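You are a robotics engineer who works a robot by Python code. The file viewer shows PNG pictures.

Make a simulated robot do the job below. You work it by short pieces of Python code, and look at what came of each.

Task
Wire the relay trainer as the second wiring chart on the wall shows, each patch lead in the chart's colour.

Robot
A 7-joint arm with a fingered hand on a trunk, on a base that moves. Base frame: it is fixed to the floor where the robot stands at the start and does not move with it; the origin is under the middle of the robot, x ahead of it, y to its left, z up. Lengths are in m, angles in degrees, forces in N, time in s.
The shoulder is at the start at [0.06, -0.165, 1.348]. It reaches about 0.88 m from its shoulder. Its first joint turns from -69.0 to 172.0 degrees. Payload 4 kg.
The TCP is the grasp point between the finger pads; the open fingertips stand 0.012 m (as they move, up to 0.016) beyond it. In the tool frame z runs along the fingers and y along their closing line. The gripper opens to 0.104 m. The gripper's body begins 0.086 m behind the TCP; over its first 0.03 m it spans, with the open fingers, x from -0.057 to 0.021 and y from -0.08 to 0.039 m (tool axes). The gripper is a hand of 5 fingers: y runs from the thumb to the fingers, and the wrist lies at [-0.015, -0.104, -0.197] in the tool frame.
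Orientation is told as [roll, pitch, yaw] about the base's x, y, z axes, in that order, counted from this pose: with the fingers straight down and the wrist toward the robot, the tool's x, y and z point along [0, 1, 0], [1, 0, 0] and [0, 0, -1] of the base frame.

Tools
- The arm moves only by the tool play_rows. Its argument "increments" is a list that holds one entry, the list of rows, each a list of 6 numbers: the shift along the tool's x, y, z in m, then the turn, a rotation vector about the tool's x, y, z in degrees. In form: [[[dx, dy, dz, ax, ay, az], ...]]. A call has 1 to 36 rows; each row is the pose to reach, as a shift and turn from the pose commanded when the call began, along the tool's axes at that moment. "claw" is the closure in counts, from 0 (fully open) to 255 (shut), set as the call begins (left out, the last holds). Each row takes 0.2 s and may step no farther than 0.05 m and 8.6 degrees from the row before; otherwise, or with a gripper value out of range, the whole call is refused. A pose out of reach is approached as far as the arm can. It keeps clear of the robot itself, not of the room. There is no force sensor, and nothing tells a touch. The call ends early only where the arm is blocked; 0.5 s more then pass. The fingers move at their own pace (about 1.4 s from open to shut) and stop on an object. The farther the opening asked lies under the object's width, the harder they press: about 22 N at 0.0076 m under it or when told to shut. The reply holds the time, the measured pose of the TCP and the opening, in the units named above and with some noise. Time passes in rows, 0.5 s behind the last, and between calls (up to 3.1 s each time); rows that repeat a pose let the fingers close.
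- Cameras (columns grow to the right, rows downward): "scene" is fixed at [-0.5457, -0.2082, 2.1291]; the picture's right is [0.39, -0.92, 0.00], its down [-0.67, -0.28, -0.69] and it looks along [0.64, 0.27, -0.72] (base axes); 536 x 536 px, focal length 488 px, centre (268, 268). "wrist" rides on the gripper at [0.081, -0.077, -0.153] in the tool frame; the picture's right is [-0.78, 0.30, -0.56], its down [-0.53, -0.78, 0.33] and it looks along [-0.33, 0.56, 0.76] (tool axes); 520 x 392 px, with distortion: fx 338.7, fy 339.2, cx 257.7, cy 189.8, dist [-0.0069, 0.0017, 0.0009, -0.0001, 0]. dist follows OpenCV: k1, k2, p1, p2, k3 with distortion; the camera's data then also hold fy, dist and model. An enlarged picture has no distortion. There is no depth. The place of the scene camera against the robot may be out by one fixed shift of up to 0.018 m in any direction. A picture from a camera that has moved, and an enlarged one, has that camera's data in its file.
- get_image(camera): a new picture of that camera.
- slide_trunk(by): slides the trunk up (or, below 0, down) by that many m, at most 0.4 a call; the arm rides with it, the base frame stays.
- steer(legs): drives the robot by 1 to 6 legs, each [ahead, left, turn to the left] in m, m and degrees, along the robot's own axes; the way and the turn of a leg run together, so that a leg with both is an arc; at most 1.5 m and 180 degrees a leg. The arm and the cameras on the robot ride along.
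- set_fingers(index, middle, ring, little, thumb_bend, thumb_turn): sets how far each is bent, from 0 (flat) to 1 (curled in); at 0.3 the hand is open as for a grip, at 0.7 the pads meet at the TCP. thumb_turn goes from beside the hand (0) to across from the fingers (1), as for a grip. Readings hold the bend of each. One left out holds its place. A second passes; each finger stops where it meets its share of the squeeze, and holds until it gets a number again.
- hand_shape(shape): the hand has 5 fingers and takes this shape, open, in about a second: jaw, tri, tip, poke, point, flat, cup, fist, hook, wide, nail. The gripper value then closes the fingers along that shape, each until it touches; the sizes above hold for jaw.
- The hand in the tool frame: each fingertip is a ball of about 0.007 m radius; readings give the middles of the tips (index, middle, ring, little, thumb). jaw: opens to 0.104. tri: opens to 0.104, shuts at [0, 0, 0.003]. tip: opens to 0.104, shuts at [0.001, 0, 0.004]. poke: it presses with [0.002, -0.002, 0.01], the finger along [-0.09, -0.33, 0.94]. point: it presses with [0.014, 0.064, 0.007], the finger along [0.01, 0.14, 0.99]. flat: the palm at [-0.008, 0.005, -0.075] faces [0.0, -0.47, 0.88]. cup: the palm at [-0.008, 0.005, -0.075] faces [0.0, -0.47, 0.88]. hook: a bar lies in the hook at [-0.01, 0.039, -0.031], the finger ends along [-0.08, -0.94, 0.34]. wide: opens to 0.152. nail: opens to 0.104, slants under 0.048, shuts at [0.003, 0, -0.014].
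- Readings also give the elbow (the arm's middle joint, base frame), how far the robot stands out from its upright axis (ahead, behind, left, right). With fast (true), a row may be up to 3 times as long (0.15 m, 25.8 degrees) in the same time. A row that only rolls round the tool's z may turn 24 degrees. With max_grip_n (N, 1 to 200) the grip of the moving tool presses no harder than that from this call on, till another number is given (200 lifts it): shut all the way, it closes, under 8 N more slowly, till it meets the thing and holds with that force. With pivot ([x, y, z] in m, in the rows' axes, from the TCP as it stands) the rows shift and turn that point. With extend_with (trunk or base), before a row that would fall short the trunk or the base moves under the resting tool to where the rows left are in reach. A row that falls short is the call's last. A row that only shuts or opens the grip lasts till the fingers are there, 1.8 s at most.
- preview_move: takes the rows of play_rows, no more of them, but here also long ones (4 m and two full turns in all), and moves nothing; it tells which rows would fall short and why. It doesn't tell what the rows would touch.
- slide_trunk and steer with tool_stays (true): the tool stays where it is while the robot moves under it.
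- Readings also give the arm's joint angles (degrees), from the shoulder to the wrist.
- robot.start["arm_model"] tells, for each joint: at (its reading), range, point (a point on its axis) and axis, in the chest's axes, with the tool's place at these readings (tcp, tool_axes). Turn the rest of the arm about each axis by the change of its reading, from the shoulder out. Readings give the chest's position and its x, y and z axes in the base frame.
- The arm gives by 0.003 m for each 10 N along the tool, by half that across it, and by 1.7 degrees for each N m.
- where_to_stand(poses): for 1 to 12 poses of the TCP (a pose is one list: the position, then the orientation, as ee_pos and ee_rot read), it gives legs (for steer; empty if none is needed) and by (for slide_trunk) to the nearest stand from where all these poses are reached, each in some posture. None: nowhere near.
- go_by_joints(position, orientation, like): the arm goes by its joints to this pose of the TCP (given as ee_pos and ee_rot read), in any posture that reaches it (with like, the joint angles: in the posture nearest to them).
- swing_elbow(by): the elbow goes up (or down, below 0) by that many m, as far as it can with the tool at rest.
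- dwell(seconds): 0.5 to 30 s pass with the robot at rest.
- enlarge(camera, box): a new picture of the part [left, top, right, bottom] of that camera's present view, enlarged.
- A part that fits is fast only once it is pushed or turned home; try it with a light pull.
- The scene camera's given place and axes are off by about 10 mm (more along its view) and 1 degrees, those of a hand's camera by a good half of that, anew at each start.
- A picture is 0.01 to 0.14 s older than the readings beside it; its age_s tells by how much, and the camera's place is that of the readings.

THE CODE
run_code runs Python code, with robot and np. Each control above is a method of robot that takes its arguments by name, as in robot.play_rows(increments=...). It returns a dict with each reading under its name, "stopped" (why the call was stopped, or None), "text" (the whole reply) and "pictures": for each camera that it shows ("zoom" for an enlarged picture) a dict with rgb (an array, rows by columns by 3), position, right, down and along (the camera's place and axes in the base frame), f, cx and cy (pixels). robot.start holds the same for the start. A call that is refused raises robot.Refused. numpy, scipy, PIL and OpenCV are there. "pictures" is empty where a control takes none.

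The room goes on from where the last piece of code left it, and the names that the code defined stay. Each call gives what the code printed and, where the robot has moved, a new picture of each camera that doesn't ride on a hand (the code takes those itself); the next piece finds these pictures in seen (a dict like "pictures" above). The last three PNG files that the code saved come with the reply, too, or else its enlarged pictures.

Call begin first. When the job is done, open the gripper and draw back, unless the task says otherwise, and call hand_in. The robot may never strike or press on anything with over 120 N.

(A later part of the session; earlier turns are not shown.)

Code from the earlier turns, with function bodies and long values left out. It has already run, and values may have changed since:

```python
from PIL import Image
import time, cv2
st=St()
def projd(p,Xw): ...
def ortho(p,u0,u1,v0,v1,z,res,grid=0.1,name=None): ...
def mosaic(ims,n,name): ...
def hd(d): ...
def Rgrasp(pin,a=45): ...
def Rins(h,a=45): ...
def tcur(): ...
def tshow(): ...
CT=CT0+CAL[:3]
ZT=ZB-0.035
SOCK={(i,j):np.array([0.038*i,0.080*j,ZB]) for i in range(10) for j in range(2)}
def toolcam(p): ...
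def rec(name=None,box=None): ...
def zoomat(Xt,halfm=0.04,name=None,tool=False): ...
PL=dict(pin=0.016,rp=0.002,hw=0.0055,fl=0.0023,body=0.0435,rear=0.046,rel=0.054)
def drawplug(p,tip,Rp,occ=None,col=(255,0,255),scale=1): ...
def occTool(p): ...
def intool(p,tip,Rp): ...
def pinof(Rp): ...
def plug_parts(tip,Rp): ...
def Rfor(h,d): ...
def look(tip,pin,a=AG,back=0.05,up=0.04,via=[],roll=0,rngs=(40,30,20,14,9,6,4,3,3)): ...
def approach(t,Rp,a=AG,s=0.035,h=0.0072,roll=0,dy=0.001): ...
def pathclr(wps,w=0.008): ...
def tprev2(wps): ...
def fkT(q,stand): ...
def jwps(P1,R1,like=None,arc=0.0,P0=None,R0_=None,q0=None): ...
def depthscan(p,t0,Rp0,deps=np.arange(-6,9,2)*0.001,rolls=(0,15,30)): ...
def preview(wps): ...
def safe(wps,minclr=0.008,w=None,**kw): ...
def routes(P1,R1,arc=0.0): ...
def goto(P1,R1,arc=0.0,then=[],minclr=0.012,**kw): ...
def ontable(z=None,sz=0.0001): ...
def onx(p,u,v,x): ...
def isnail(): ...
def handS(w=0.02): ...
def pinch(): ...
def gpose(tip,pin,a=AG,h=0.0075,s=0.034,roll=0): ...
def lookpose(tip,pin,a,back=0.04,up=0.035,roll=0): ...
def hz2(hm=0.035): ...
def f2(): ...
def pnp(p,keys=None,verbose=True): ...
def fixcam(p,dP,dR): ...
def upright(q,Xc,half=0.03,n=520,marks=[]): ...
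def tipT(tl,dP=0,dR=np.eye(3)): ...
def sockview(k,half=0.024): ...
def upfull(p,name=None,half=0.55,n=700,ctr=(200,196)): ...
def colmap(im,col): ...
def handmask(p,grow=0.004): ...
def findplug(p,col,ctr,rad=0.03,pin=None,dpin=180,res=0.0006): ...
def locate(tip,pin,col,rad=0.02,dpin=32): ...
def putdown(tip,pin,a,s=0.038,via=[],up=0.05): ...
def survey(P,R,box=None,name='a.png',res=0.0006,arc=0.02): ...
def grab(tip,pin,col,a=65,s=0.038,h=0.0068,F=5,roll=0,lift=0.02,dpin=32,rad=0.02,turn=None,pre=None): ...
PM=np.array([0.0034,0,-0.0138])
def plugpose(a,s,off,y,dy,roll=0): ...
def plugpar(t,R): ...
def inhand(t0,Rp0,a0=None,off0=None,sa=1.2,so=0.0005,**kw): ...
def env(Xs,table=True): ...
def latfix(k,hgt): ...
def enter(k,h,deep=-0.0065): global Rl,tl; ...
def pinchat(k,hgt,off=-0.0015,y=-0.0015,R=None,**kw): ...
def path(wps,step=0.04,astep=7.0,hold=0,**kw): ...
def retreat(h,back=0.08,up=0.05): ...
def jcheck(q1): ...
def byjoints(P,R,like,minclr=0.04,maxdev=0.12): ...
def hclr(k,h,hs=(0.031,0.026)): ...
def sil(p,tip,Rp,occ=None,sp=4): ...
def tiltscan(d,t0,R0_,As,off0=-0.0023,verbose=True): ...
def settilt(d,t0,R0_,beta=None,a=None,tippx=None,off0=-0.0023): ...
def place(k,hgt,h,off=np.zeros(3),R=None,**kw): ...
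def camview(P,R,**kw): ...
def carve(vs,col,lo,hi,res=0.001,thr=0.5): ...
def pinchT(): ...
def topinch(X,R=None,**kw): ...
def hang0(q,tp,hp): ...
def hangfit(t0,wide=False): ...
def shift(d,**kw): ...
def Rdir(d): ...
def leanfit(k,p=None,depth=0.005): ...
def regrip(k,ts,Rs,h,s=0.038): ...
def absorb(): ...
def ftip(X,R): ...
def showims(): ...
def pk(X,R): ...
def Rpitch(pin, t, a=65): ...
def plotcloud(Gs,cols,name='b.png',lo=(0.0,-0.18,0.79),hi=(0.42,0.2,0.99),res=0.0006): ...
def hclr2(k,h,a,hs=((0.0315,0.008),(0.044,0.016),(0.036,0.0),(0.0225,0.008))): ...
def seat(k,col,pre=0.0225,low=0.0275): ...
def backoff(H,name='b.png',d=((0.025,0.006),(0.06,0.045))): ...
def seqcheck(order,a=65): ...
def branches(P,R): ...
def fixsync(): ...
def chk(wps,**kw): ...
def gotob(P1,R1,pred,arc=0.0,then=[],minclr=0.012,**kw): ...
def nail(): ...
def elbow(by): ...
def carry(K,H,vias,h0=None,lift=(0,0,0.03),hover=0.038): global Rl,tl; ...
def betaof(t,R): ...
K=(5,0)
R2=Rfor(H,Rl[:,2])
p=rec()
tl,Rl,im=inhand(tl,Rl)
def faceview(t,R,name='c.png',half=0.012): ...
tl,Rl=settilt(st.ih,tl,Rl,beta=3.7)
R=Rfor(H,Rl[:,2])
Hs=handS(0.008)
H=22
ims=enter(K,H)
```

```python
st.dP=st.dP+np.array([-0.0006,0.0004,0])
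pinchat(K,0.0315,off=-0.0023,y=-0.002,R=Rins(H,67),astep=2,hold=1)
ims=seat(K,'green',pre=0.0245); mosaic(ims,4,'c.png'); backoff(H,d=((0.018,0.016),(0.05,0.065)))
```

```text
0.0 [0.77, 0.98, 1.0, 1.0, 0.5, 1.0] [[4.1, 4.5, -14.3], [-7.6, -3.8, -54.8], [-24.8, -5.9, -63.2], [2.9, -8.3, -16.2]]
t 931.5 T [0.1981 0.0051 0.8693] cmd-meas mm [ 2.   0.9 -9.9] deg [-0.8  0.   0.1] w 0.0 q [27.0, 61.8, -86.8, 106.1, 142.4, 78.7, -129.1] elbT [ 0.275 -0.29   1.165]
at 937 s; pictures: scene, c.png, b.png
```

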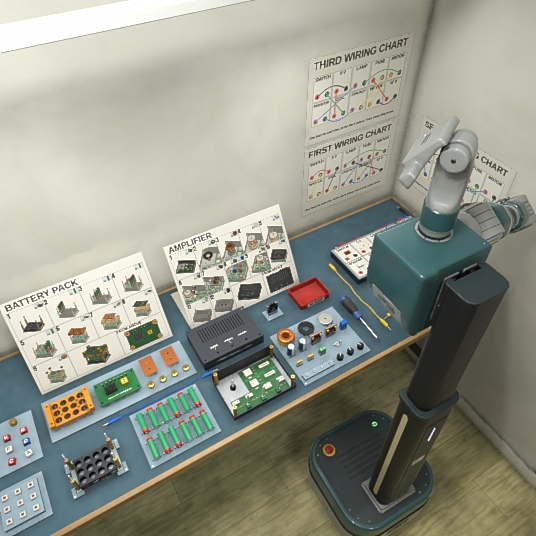

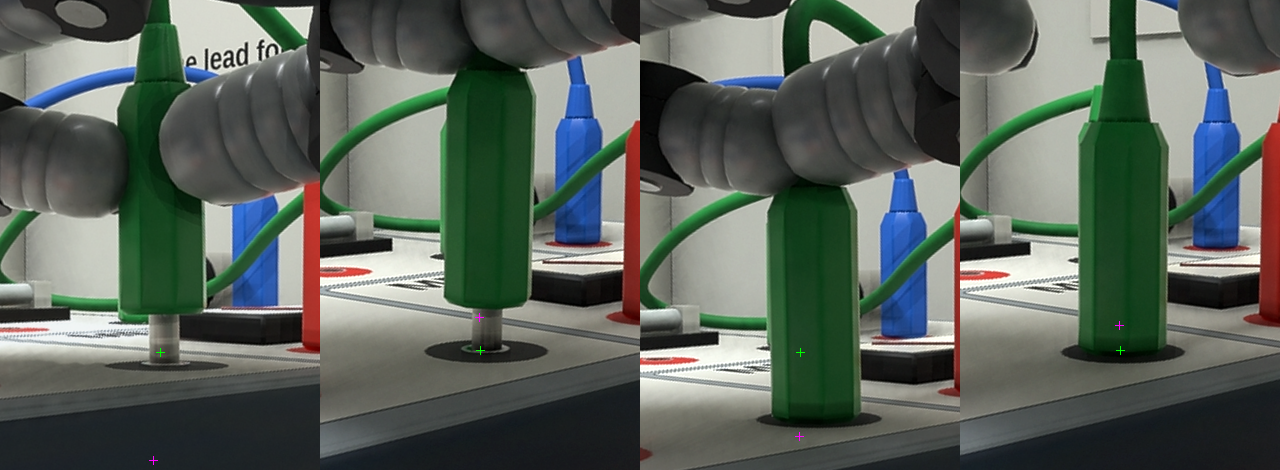

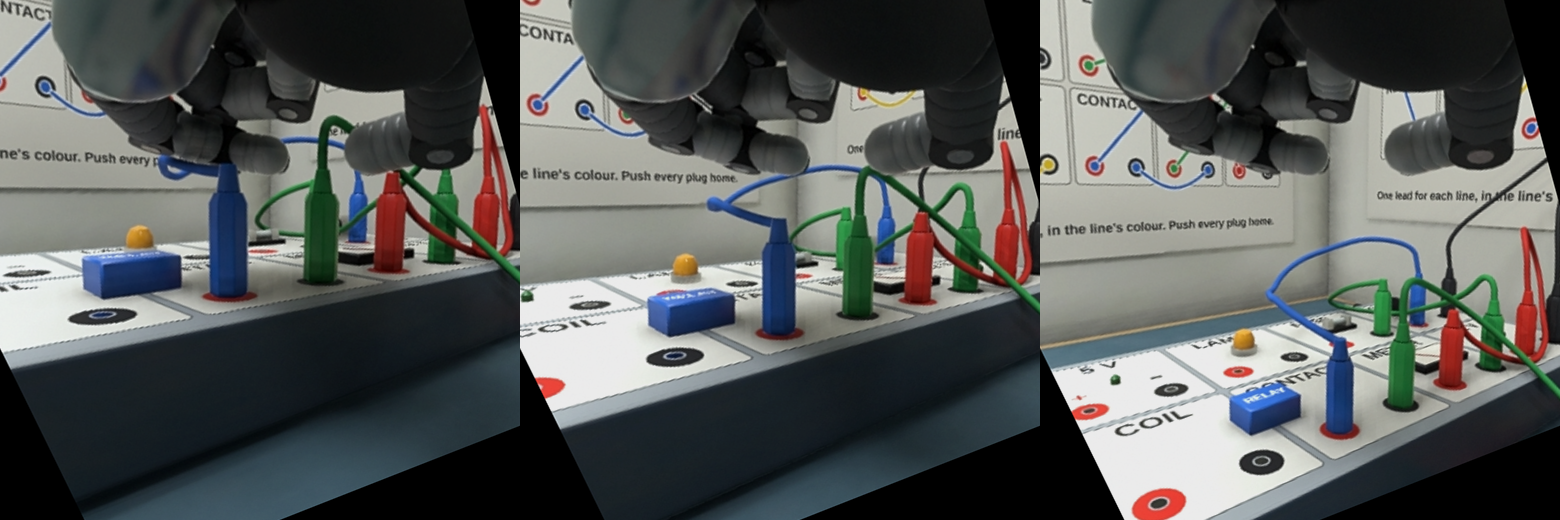

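```python
st.dP=np.zeros(3); st.dR=np.eye(3)
P0,R0c=tcur(); safe([(P0+[0,-0.04,0.02],R0c)],step=0.02)
ok=gotob(np.array([0.26,-0.10,0.93]),Rgrasp(200,80),lambda q:q[5]<0,arc=0.03,hold=2,step=0.03); tshow()
p=rec('a.png'); ortho(p,0.05,0.42,-0.28,0.02,ZT+0.0055,0.0005,grid=0.02,name='b.png'); print(findplug(p,'green',np.array([0.2,-0.13]),0.07))
```

```text
t 941.9 T [ 0.2582 -0.1028  0.9311] cmd-meas mm [ 1.8  2.8 -1.1] deg [-0.1 -0.  -0.1] w 0.0211 q [72.4, 102.4, -113.8, 103.2, 135.5, -24.4, -59.5] elbT [ 0.318 -0.427  1.335] 
(np.float32(1.0925566), array([ 0.154 , -0.1085,  0.8055]), np.int64(160))
at 942 s; pictures: scene, a.png, b.png
```

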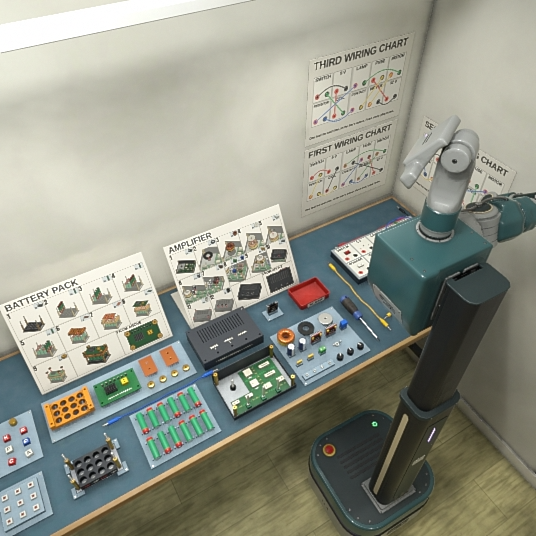

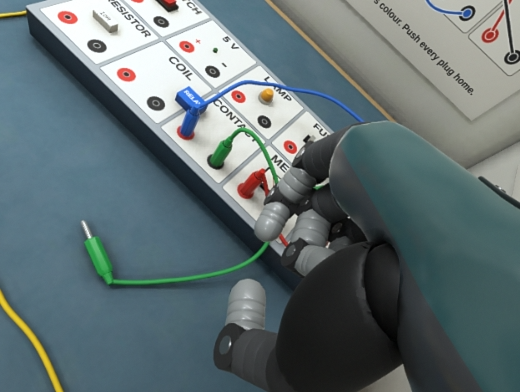

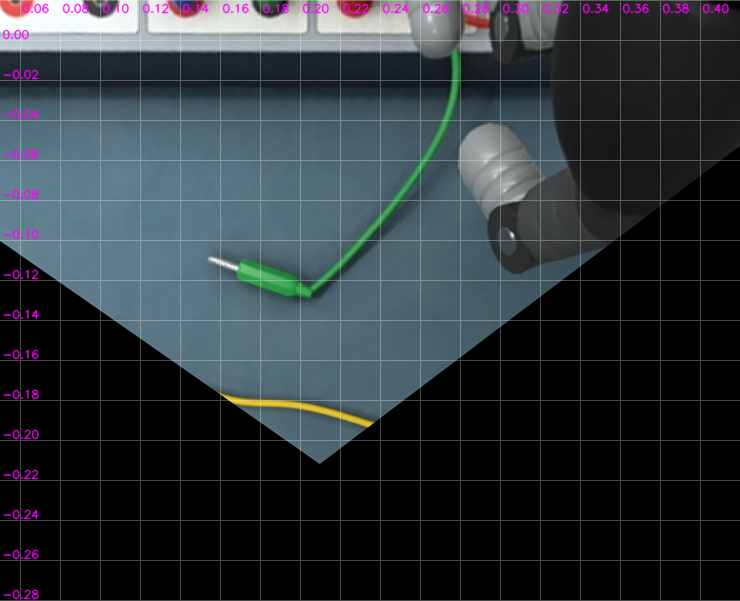

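```python
elbow(-0.15)
tip=np.array([0.154,-0.1085,ZT+0.0055]); pin=160
P,R=lookpose(tip,pin,65,back=0.03,up=0.045)
ok=goto(P+[0,0,0.03],R,then=[(P,R)],hold=2,minclr=0.008,step=0.03); tshow()
if ok:
    st.a0=65; g=grab(tip,pin,'green',F=12); showims()
    if g: tl,Rl=g
```

```text
None
t 943.7 T [ 0.2584 -0.1028  0.9312] cmd-meas mm [ 1.6  2.8 -1.2] deg [-0.1  0.1 -0.1] w 0.0211 q [72.3, 102.4, -113.7, 103.3, 135.4, -24.4, -59.4] elbT [ 0.318 -0.427  1.335] 
 route None would fall short: row 3, 4 (row 3: joint 3 at its end (1 is at the shoulder); short by 0.019 m and 10.0 degree
t 946.7 T [ 0.2104 -0.1322  0.8387] cmd-meas mm [ 0.3  3.  -0.5] deg [-0.  -0.1  0.2] w 0.0211 q [24.1, 89.0, -96.1, 104.7, 106.1, 26.1, 8.9] elbT [ 0.325 -0.363  1.314] 
look 1.11 [ 0.1536 -0.1095  0.8055] 161.4 moved 0.7 {'n': 165, 'inl': 0.93, 'med': 0.2}
near [ 0.1544 -0.1094  0.8055] 161.7 {'n': 165, 'inl': 0.91, 'med': 0.21}
inhand a 64.5 s,off,y [38.2 -2.3 -2.3] dy -0.043 gap 21.0 sc 0.75 {'n': 172, 'inl': 0.81, 'med': 0.24}
at 954 s; pictures: scene, c.png
```

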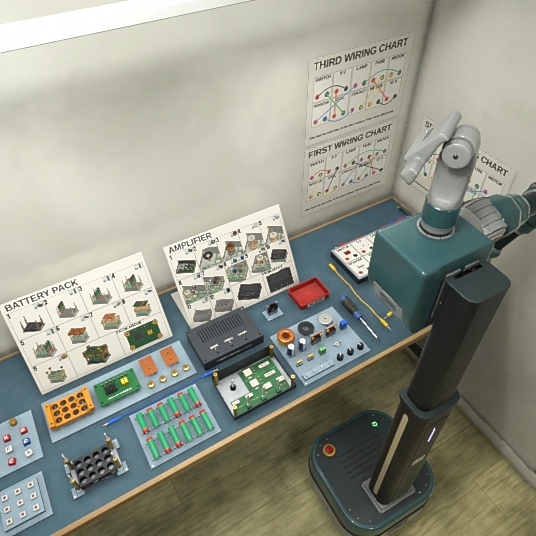

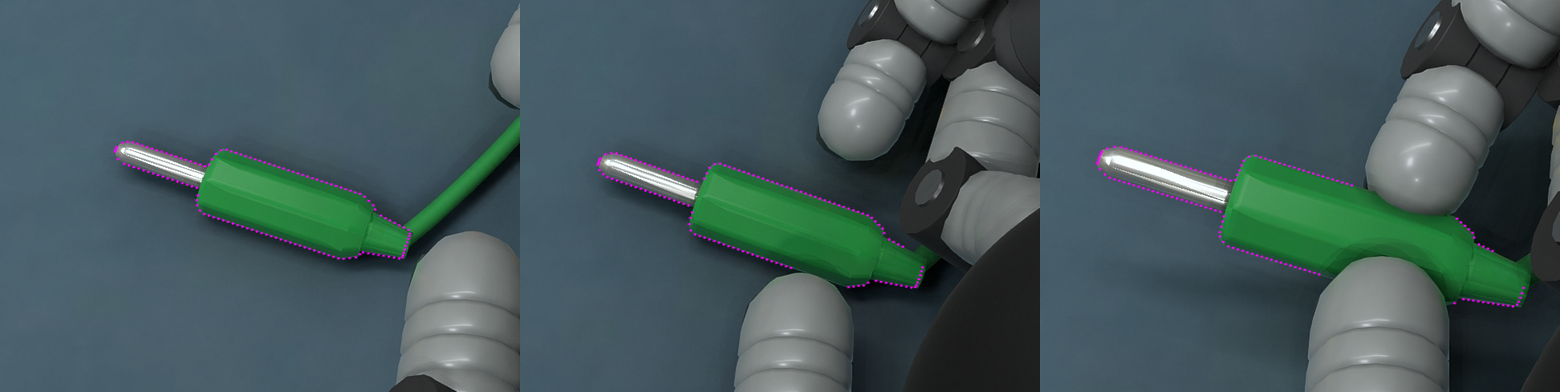

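```python
K=(6,1); H=40
carry(K,H,[(0.17,-0.09,0.87),(0.185,-0.05,0.895),(0.205,0.0,0.90),(0.22,0.05,0.888)])
```

```text
[(30, [12.4, 18.4, 15.3]), (35, [11.5, 18.1, 14.8]), (40, [9.9, 18.9, 14.8]), (45, [9.4, 18.8, 13.6]), (50, [8.7, 17.2, 13.5])]
t 958.6 T [ 0.1755 -0.0826  0.9069] cmd-meas mm [ 1.9  1.9 -1.5] deg [-0.3 -0.2  0.3] w 0.0061 q [23.9, 75.9, -100.3, 119.2, 120.4, 74.4, -118.3] elbT [ 0.314 -0.334  1.246] 
inhand a 65.0 s,off,y [38.4 -2.4 -2.3] dy -0.04 gap 21.0 sc 0.79 {'n': 169, 'inl': 0.76, 'med': 0.17}
t 962.2 T [0.2341 0.0871 0.9098] cmd-meas mm [ 1.3  2.1 -1.1] deg [-0.1 -0.1  0.3] w 0.0058 q [36.8, 70.2, -88.7, 99.4, 133.4, 49.2, -120.5] elbT [ 0.303 -0.291  1.232] 
pnp [(5, 1)] d mm [-0.4  0.4  0.6] deg [ 0.02  0.05 -0.02] res 0.0
inhand a 65.2 s,off,y [38.4 -2.2 -2.3] dy -0.039 gap 21.0 sc 0.62 {'n': 157, 'inl': 0.67, 'med': 0.71}
[ 9.3 18.7 14.6]
at 962 s; pictures: scene, b.png, c.png
```

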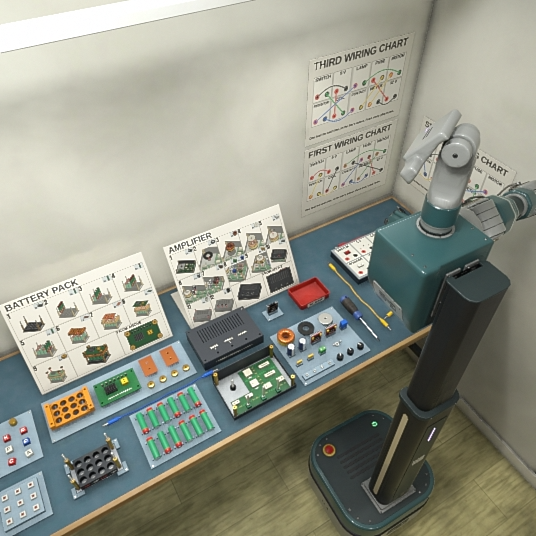

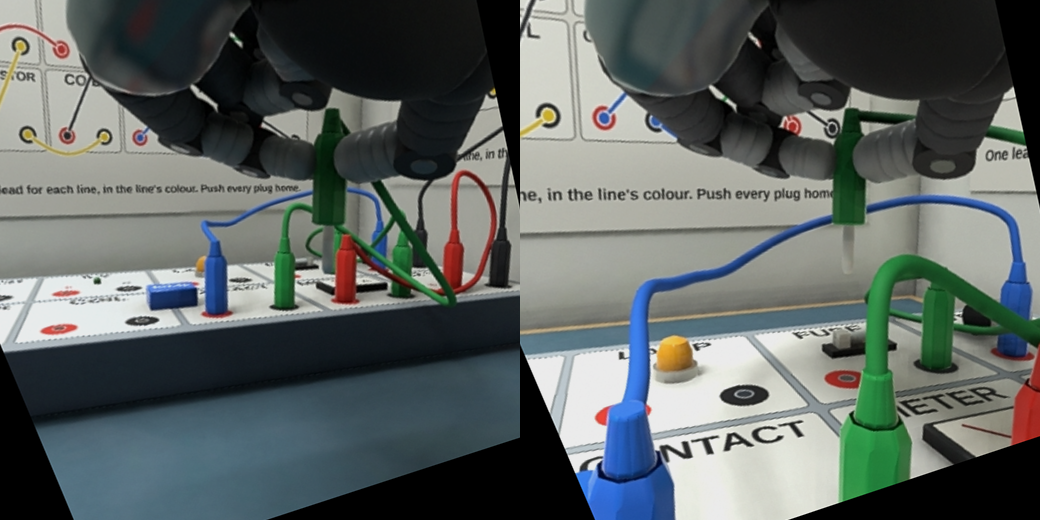

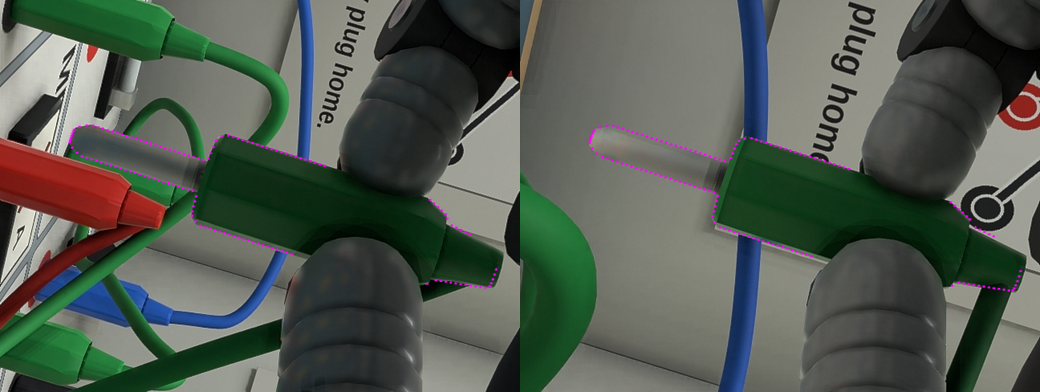

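```python
H=51; place(K,0.036,H,astep=3,hold=2); p=rec(); st.dP,st.dR=pnp(p); i0=upfull(p,n=520)['rgb']
place(K,0.02,H,step=0.006,hold=2); p=rec(); pnp(p); i1=upfull(p,n=520)['rgb']; mosaic([i0,i1],2,'b.png')
```

```text
pnp [(4, 1), (6, 1)] d mm [-0.2  0.5  0.8] deg [ 0.03  0.26 -0.1 ] res 0.01
pnp [(4, 1), (6, 1)] d mm [-0.3 -0.2  1.4] deg [-0.02 -0.05  0.04] res 0.01
at 965 s; pictures: scene, b.png
```

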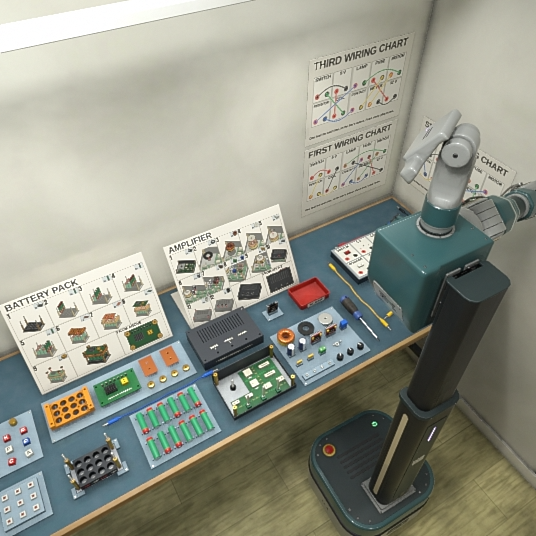

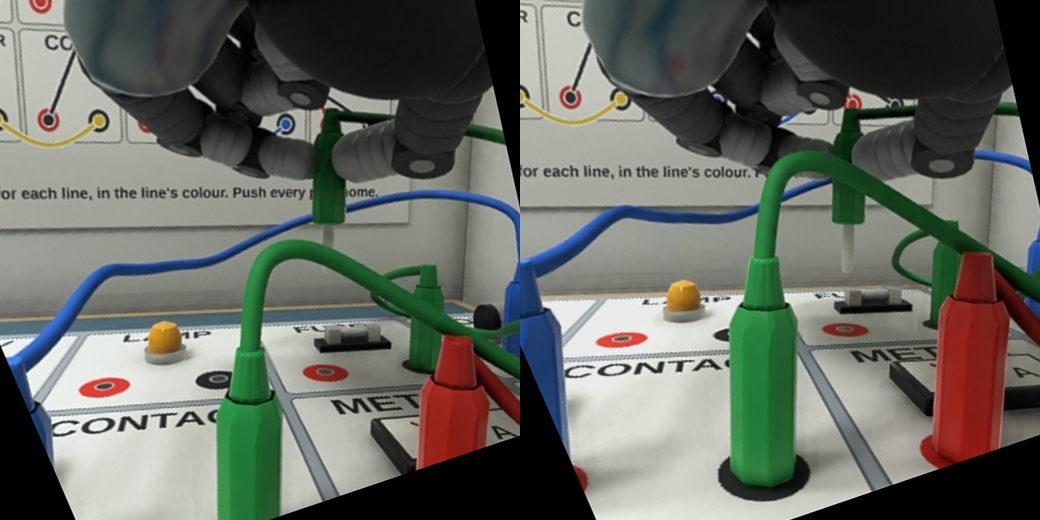

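```python
def enter(k,h,deep=-0.0065,refit_=True):
    global tl,Rl
    place(k,0.016,h,step=0.008,hold=2); dP,dR=pnp(rec())
    if np.linalg.norm(dP)>0: st.dP,st.dR=dP,dR
    if refit_:
        t2,R2,im=inhand(tl,Rl); print('tip change',np.round((t2-tl)*1000,2))
        if np.linalg.norm(t2-tl)<0.0012 and st.ihsc>0.5: tl,Rl=t2,R2
    place(k,0.007,h,step=0.005,hold=2); latfix(k,0.007)
    place(k,0.002,h,step=0.003,hold=2); ims=[sockview(k)[0]['rgb']]
    place(k,-0.002,h,step=0.002,hold=2); ims.append(sockview(k)[0]['rgb'])
    place(k,deep,h,step=0.002,hold=2); ims.append(sockview(k)[0]['rgb']); tshow()
    return [i[40:470,80:440] for i in ims]
ims=enter(K,H); mosaic(ims,3,'c.png')
```

```text
pnp [(4, 1), (6, 1)] d mm [-0.5 -0.   1.3] deg [-0.01 -0.01  0.02] res 0.01
inhand a 65.3 s,off,y [38.3 -2.2 -2.6] dy -0.032 gap 19.8 sc 0.64 {'n': 146, 'inl': 0.82, 'med': 0.26}
tip change [ 0.03 -0.   -0.17]
latfix mm [-0.18 -0.01 -0.26]
t 969.9 T [0.2329 0.0898 0.8656] cmd-meas mm [ 1.2  1.1 -2.5] deg [ 0.1 -0.2  0.2] w 0.006 q [36.4, 67.8, -92.9, 89.0, 112.6, 41.6, -103.4] elbT [ 0.297 -0.287  1.216]
at 970 s; pictures: scene, c.png
```

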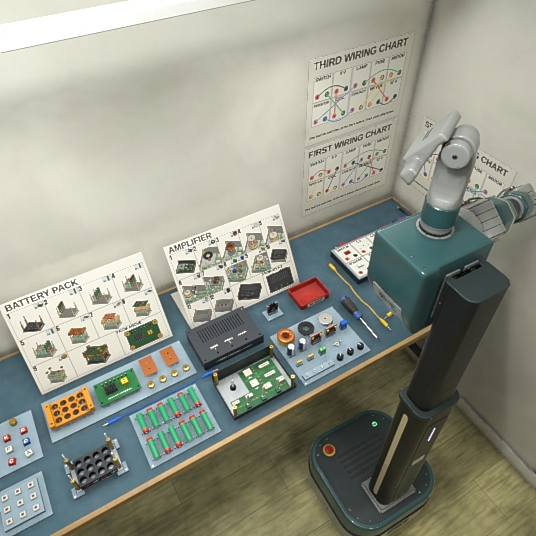

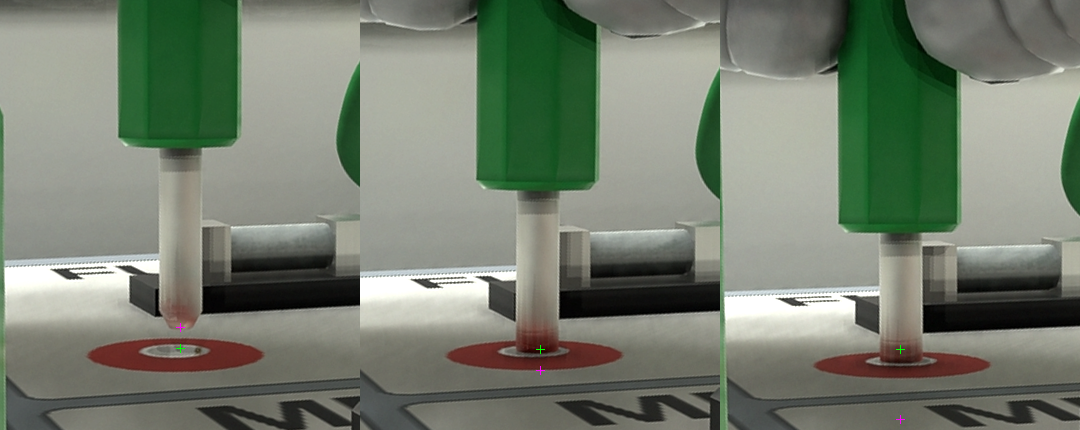

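```python
ims=seat(K,'green',pre=0.0245); mosaic(ims,4,'c.png'); backoff(H,d=((0.018,0.016),(0.05,0.065)))
```

```text
0.0005 [0.75, 0.97, 0.99, 1.0, 0.51, 1.0] [[3.7, 9.0, -13.2], [-7.4, -4.9, -53.1], [-24.7, -7.5, -60.7], [2.0, -6.9, -15.2]]
t 979.2 T [0.2338 0.0898 0.8674] cmd-meas mm [ 1.5  1.  -8.6] deg [-0.4 -0.3  0.4] w 0.0 q [35.8, 67.6, -92.1, 88.1, 111.7, 41.9, -102.5] elbT [ 0.295 -0.284  1.214]
at 985 s; pictures: scene, c.png, b.png
```

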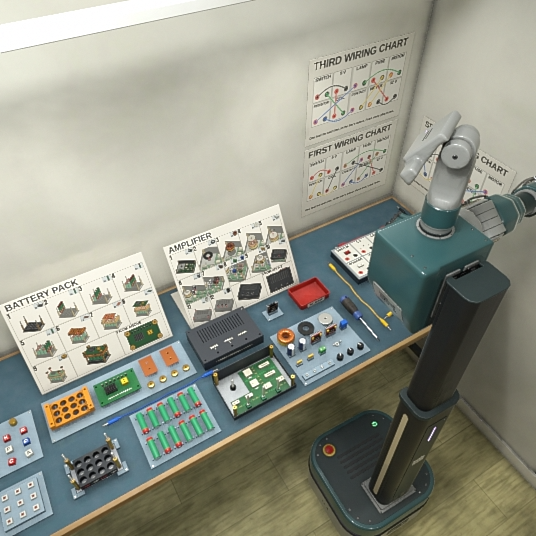

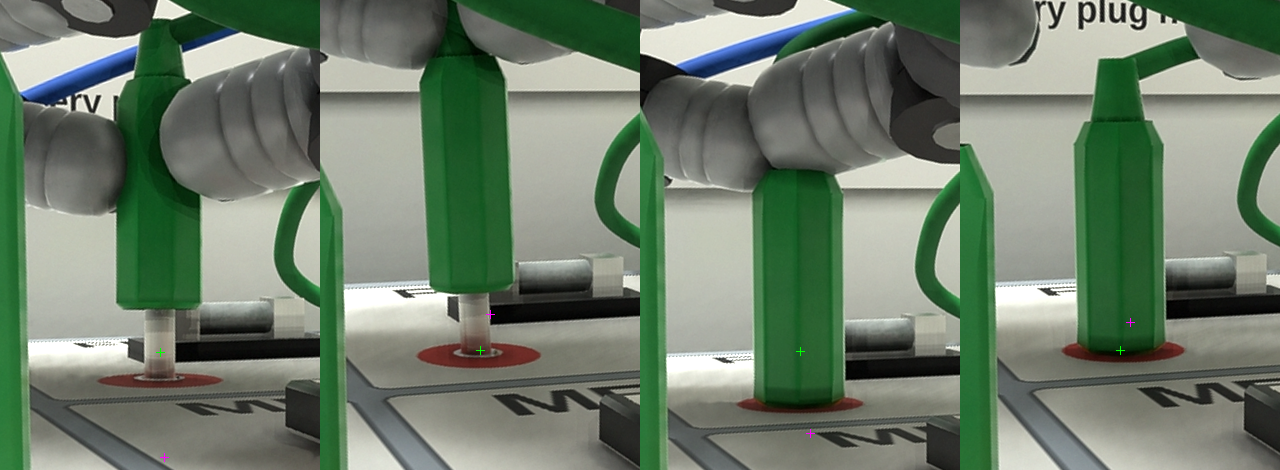

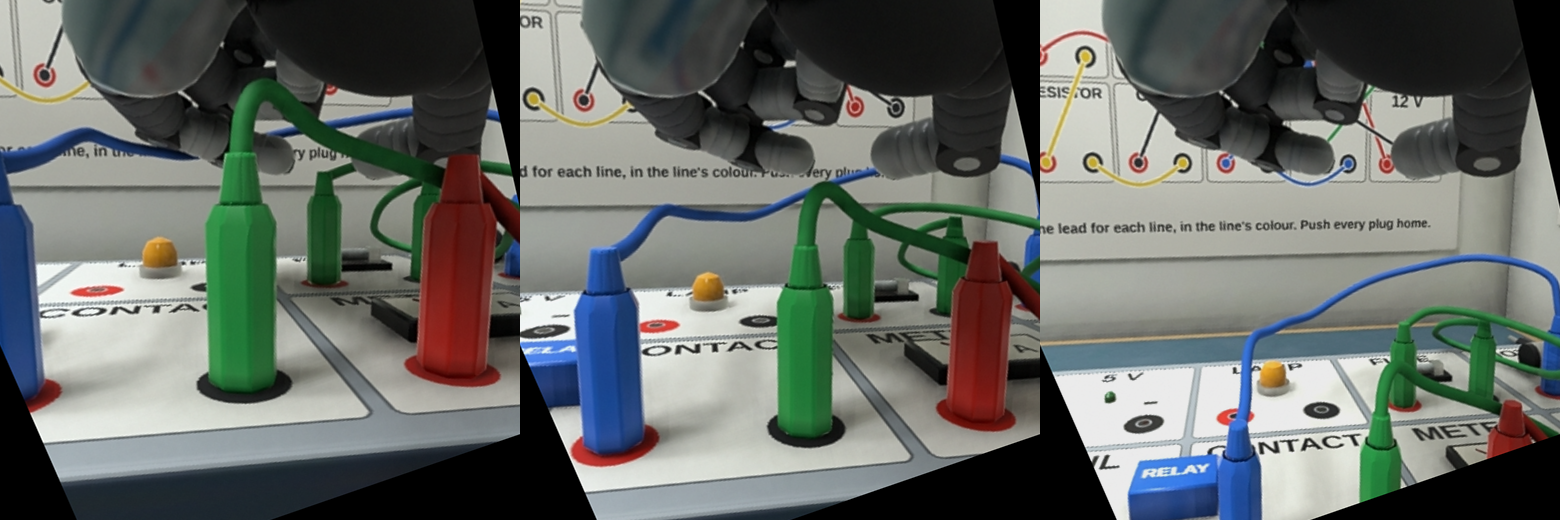

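```python
st.dP=np.zeros(3); st.dR=np.eye(3)
P0,R0c=tcur(); safe([(np.array([0.15,-0.07,0.96]),R0c)],step=0.025)
tip=np.array([-0.04,-0.185,ZT+0.0055]); pin=190
P,R=lookpose(tip,pin,65,back=0.035,up=0.045); print(branches(P,R))
ok=goto(P+[0.04,0.02,0.05],R,then=[(P,R)],hold=2,minclr=0.008,step=0.03); tshow(); p=rec('a.png'); print(pnp(p)[0]); print(findplug(p,'yellow',tip-0.03*hd(pin),0.02,pin,30))
```

```text
[([32, 80, -106, 119, 120, 21, -32], 25), ([-36, 1, 28, 119, -122, 70, 145], 24), ([-40, 69, -22, 119, 6, -9, 69], 25), ([3, 80, -73, 119, -55, -17, 139], 25)]
t 991.2 T [ 0.0222 -0.1773  0.8392] cmd-meas mm [ 2.2  3.6 -1. ] deg [-0.   0.1  0.1] w 0.0209 q [29.7, 79.8, -103.1, 119.5, 123.1, 21.7, -36.0] elbT [ 0.319 -0.334  1.264] 
pnp [(0, 0), (1, 0), (2, 0), (3, 0)] d mm [-0.7 -0.2  0.1] deg [0.02 0.03 0.07] res 0.02
[-0.0007 -0.0002  0.0001]
(np.float32(1.1191138), array([-0.0442, -0.1906,  0.8055]), np.int64(192))
at 991 s; pictures: scene, a.png
```

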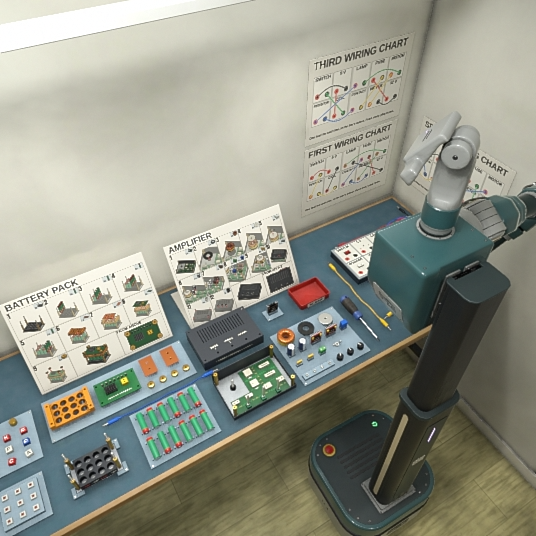

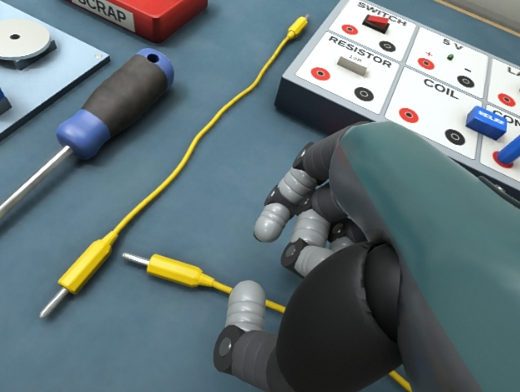

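```python
st.a0=65; g=grab(np.array([-0.0442,-0.1906,ZT+0.0055]),192,'yellow',F=13); mosaic([cv2.resize(np.array(i),(520,392)) for i in st.ims],3,'a.png')
if g:
    tl,Rl=g; K=(3,0); H=40
    carry(K,H,[(0.12,-0.12,0.865),(0.112,-0.05,0.875)],lift=(0.04,0.02,0.04))
```

```text
look 1.13 [-0.0429 -0.1907  0.8055] -167.5 moved 0.9 {'n': 163, 'inl': 0.95, 'med': 0.09}
near [-0.0431 -0.1909  0.8056] -167.4 {'n': 173, 'inl': 0.93, 'med': 0.12}
inhand a 64.7 s,off,y [37.4 -2.1 -2.2] dy -0.018 gap 20.7 sc 0.87 {'n': 167, 'inl': 0.96, 'med': 0.17}
[(30, [15.9, 23.4, 21.2]), (35, [16.6, 22.1, 21.3]), (40, [17.4, 20.8, 20.1]), (45, [16.0, 19.3, 18.5]), (50, [14.1, 17.4, 16.7])]
t 1002.8 T [ 0.125  -0.1121  0.8997] cmd-meas mm [ 2.6  1.4 -0.1] deg [-0.  -0.3 -0. ] w 0.0062 q [30.9, 68.9, -114.2, 123.1, 121.8, 86.0, -123.8] elbT [ 0.299 -0.302  1.21 ] 
inhand a 65.7 s,off,y [37.6 -2.2 -2.2] dy -0.002 gap 20.7 sc 0.83 {'n': 170, 'inl': 0.84, 'med': 0.24}
t 1005.4 T [0.12   0.0069 0.9078] cmd-meas mm [1.6 2.3 0.2] deg [0.  0.  0.1] w 0.0062 q [42.5, 64.0, -106.9, 116.8, 137.1, 75.0, -130.9] elbT [ 0.285 -0.263  1.208] 
pnp [(1, 0), (1, 1), (2, 0), (2, 1), (3, 0), (3, 1), (4, 1), (5, 1)] d mm [-0.5  0.6  0.7] deg [ 0.05 -0.13 -0.06] res 0.11
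inhand a 65.7 s,off,y [37.6 -2.2 -2.2] dy 0.008 gap 20.7 sc 0.71 {'n': 170, 'inl': 0.67, 'med': 0.34}
[17.2 21.  20.3]
at 1005 s; pictures: scene, a.png, b.png, c.png
```

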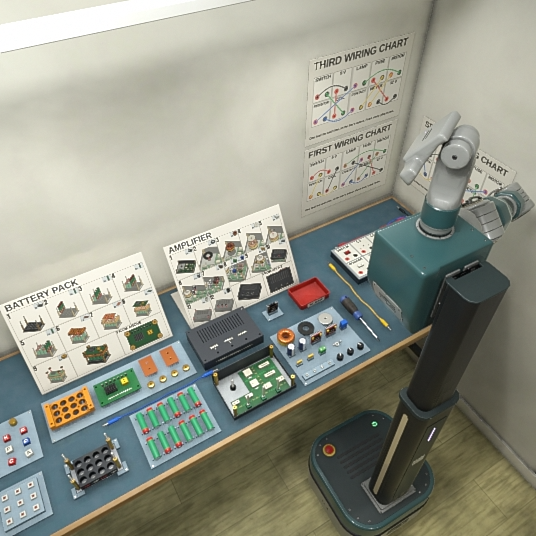

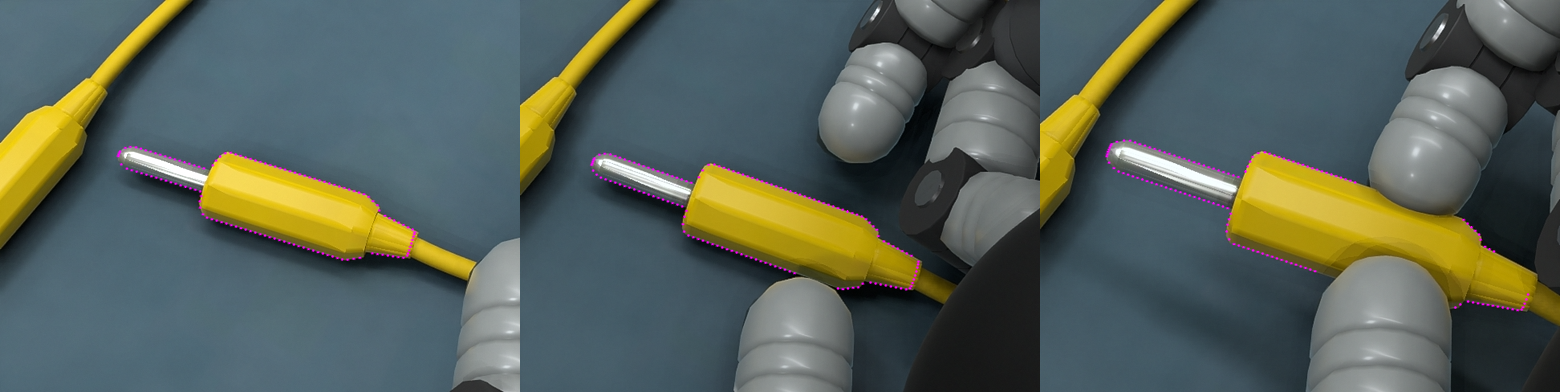

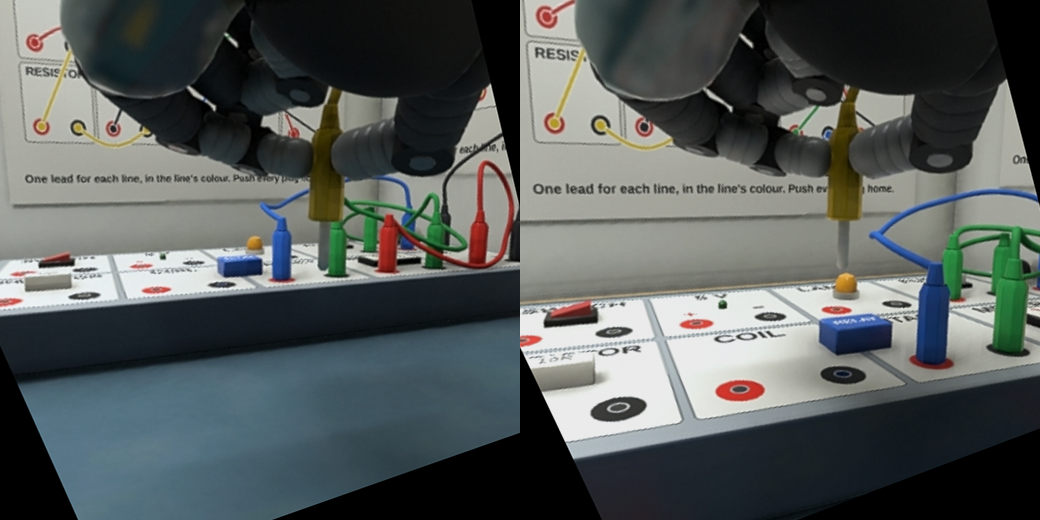

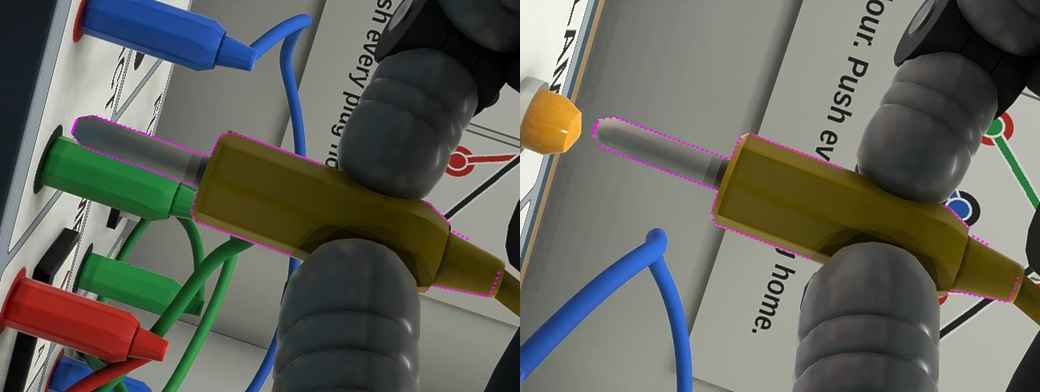

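```python
ims=enter(K,H); mosaic(ims,3,'c.png')
```

```text
pnp [(1, 0), (2, 0), (2, 1), (3, 0), (3, 1), (5, 1)] d mm [-1.  -0.1  1.1] deg [ 0.07  0.34 -0.21] res 0.39
inhand a 65.8 s,off,y [37.5 -2.1 -2.5] dy 0.003 gap 20.7 sc 0.8 {'n': 173, 'inl': 0.85, 'med': 0.37}
tip change [ 0.02 -0.42 -0.1 ]
latfix mm [ 1.07 -0.45  0.42]
t 1011.2 T [0.1193 0.0073 0.8642] cmd-meas mm [ 2.2  2.8 -2.2] deg [ 0.  -0.1  0.3] w 0.0061 q [39.0, 59.0, -107.0, 108.3, 134.9, 74.6, -126.9] elbT [ 0.271 -0.252  1.183]
at 1011 s; pictures: scene, c.png
```

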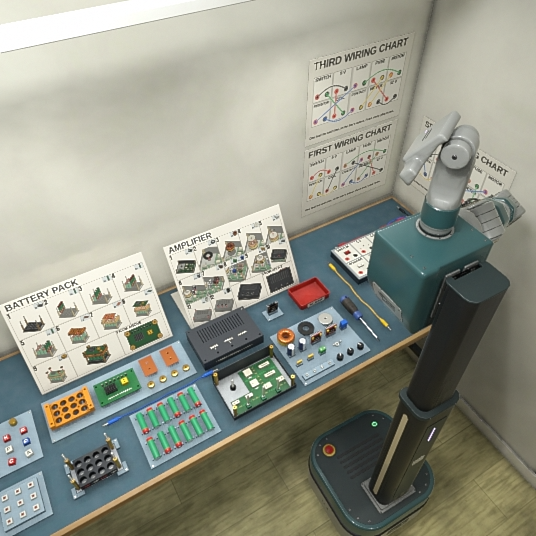

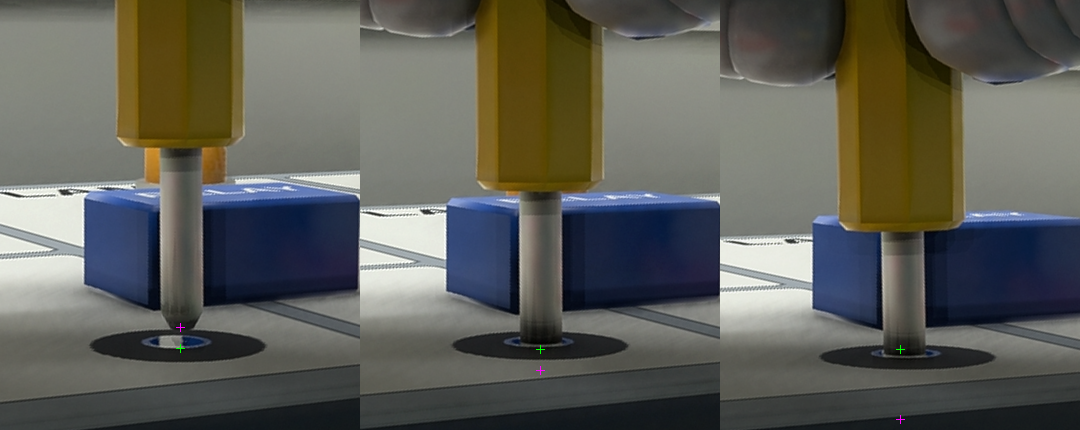

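```python
ims=seat(K,'yellow'); mosaic(ims,4,'c.png'); backoff(H,d=((0.025,0.008),(0.07,0.045)))
```

```text
0.0001 [0.77, 1.0, 1.0, 1.0, 1.0, 1.0] [[5.3, 1.2, -13.8], [-7.4, -2.9, -58.1], [-25.0, -5.6, -65.0], [3.0, -5.6, -15.3]]
t 1020.9 T [0.122  0.009  0.8685] cmd-meas mm [  0.6   0.7 -10. ] deg [-0.4  0.   0.5] w 0.0001 q [39.6, 59.1, -107.3, 107.9, 134.8, 74.5, -126.3] elbT [ 0.271 -0.254  1.186]
at 1026 s; pictures: scene, c.png, b.png
```

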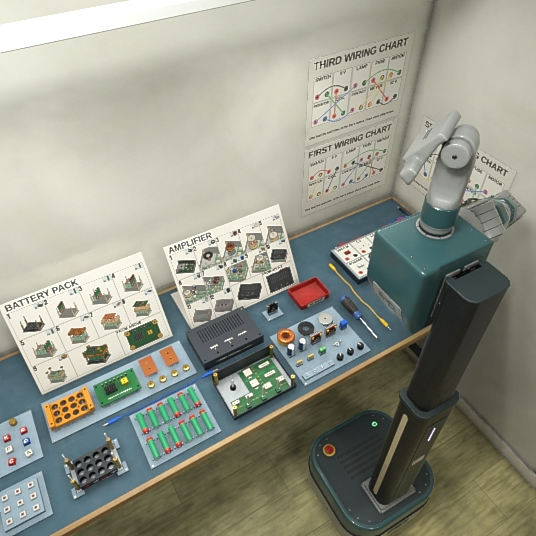

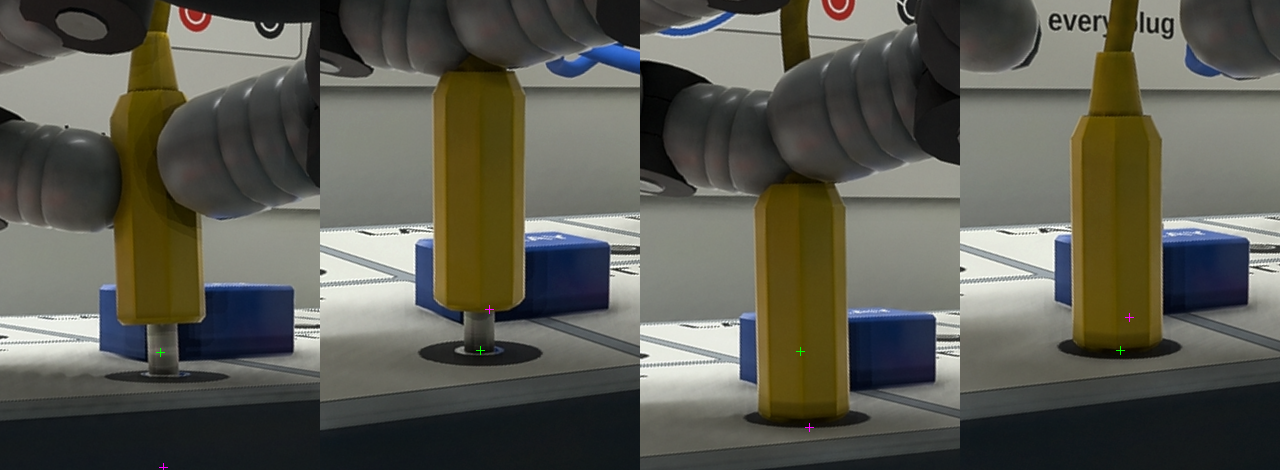

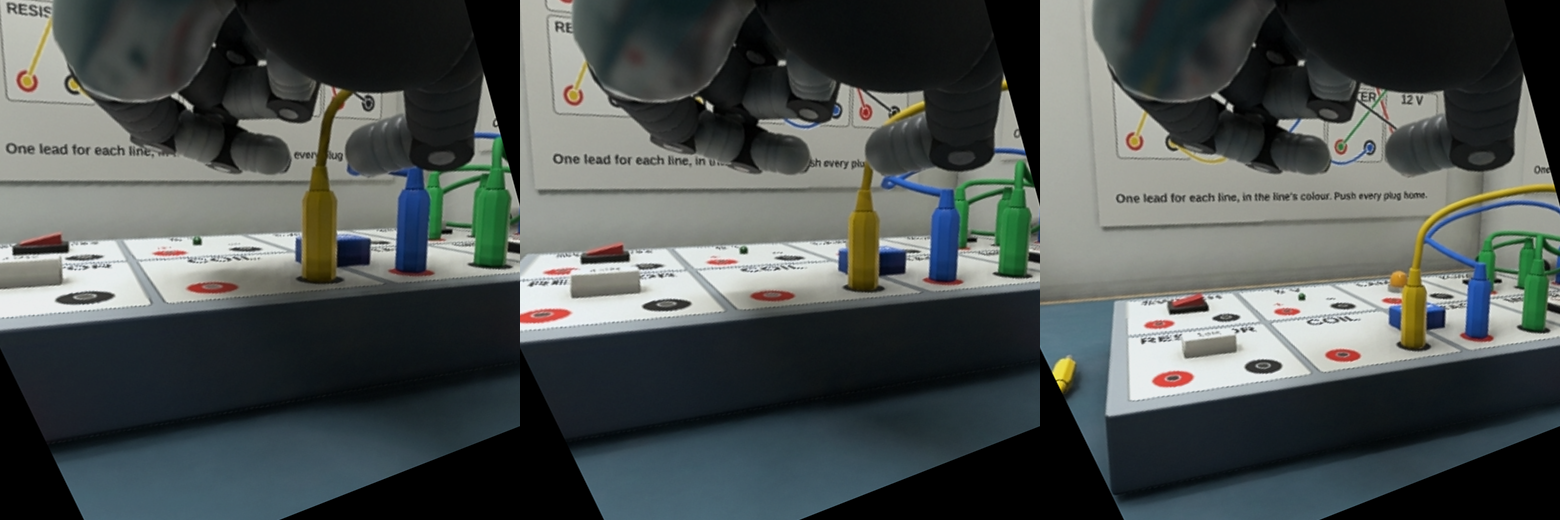

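```python
st.dP=np.zeros(3); st.dR=np.eye(3)
P0,R0c=tcur(); safe([(P0+[0,-0.02,0.04],R0c)],step=0.02)
ok=goto(np.array([0.30,-0.10,0.95]),Rgrasp(215,80),arc=0.03,hold=2,step=0.03); tshow()
p=rec('a.png'); ortho(p,0.05,0.42,-0.28,0.02,ZT+0.0055,0.0005,grid=0.02,name='b.png'); print(findplug(p,'yellow',np.array([0.24,-0.15]),0.07))
```

```text
route clr -0.018
 route clr -0.018
 route clr -0.018
 route clr -0.018
 route clr -0.052
NO ROUTE
t 1027.3 T [ 0.0669 -0.0566  0.9601] cmd-meas mm [ 2.   1.4 -2.1] deg [ 0.3 -0.2  0.3] w 0.0215 q [38.5, 63.2, -108.5, 132.5, 134.5, 89.7, -140.8] elbT [ 0.281 -0.27   1.194] 
(np.float32(0.0), array([ 0.191 , -0.071 ,  0.8055]), np.int64(0))
at 1027 s; pictures: scene, a.png, b.png
```

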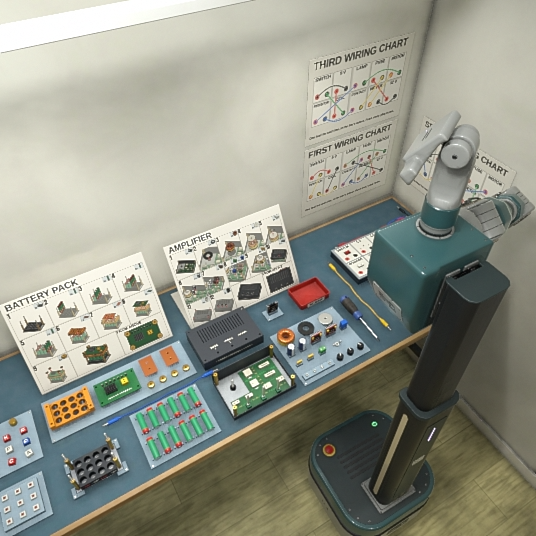

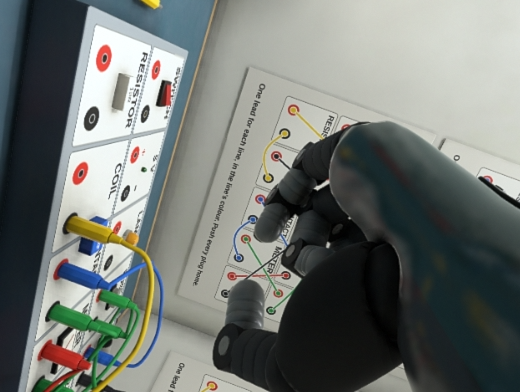

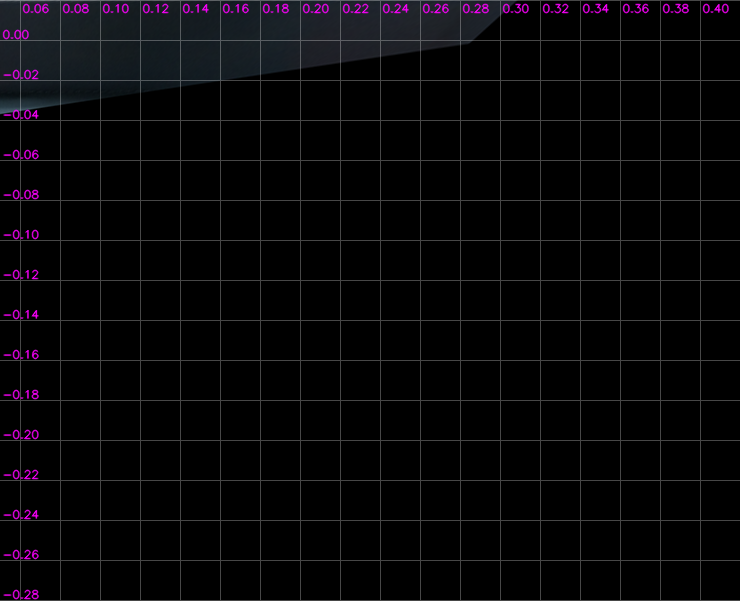

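```python
ok=goto(np.array([0.23,-0.08,0.94]),Rgrasp(285,80),arc=0.03,hold=2,step=0.03); tshow()
p=rec('a.png'); ortho(p,0.05,0.42,-0.28,0.02,ZT+0.0055,0.0005,grid=0.02,name='b.png'); print(findplug(p,'yellow',np.array([0.24,-0.15]),0.07))
```

```text
t 1033.1 T [ 0.2295 -0.0843  0.9402] cmd-meas mm [ 0.5  4.3 -0.2] deg [-0.1 -0.  -0.1] w 0.0215 q [-66.7, 119.5, 10.7, 82.8, 156.5, -63.4, -129.4] elbT [ 0.283 -0.205  1.389] 
(np.float32(1.1737993), array([ 0.275 , -0.1805,  0.8055]), np.int64(304))
at 1033 s; pictures: scene, a.png, b.png
```

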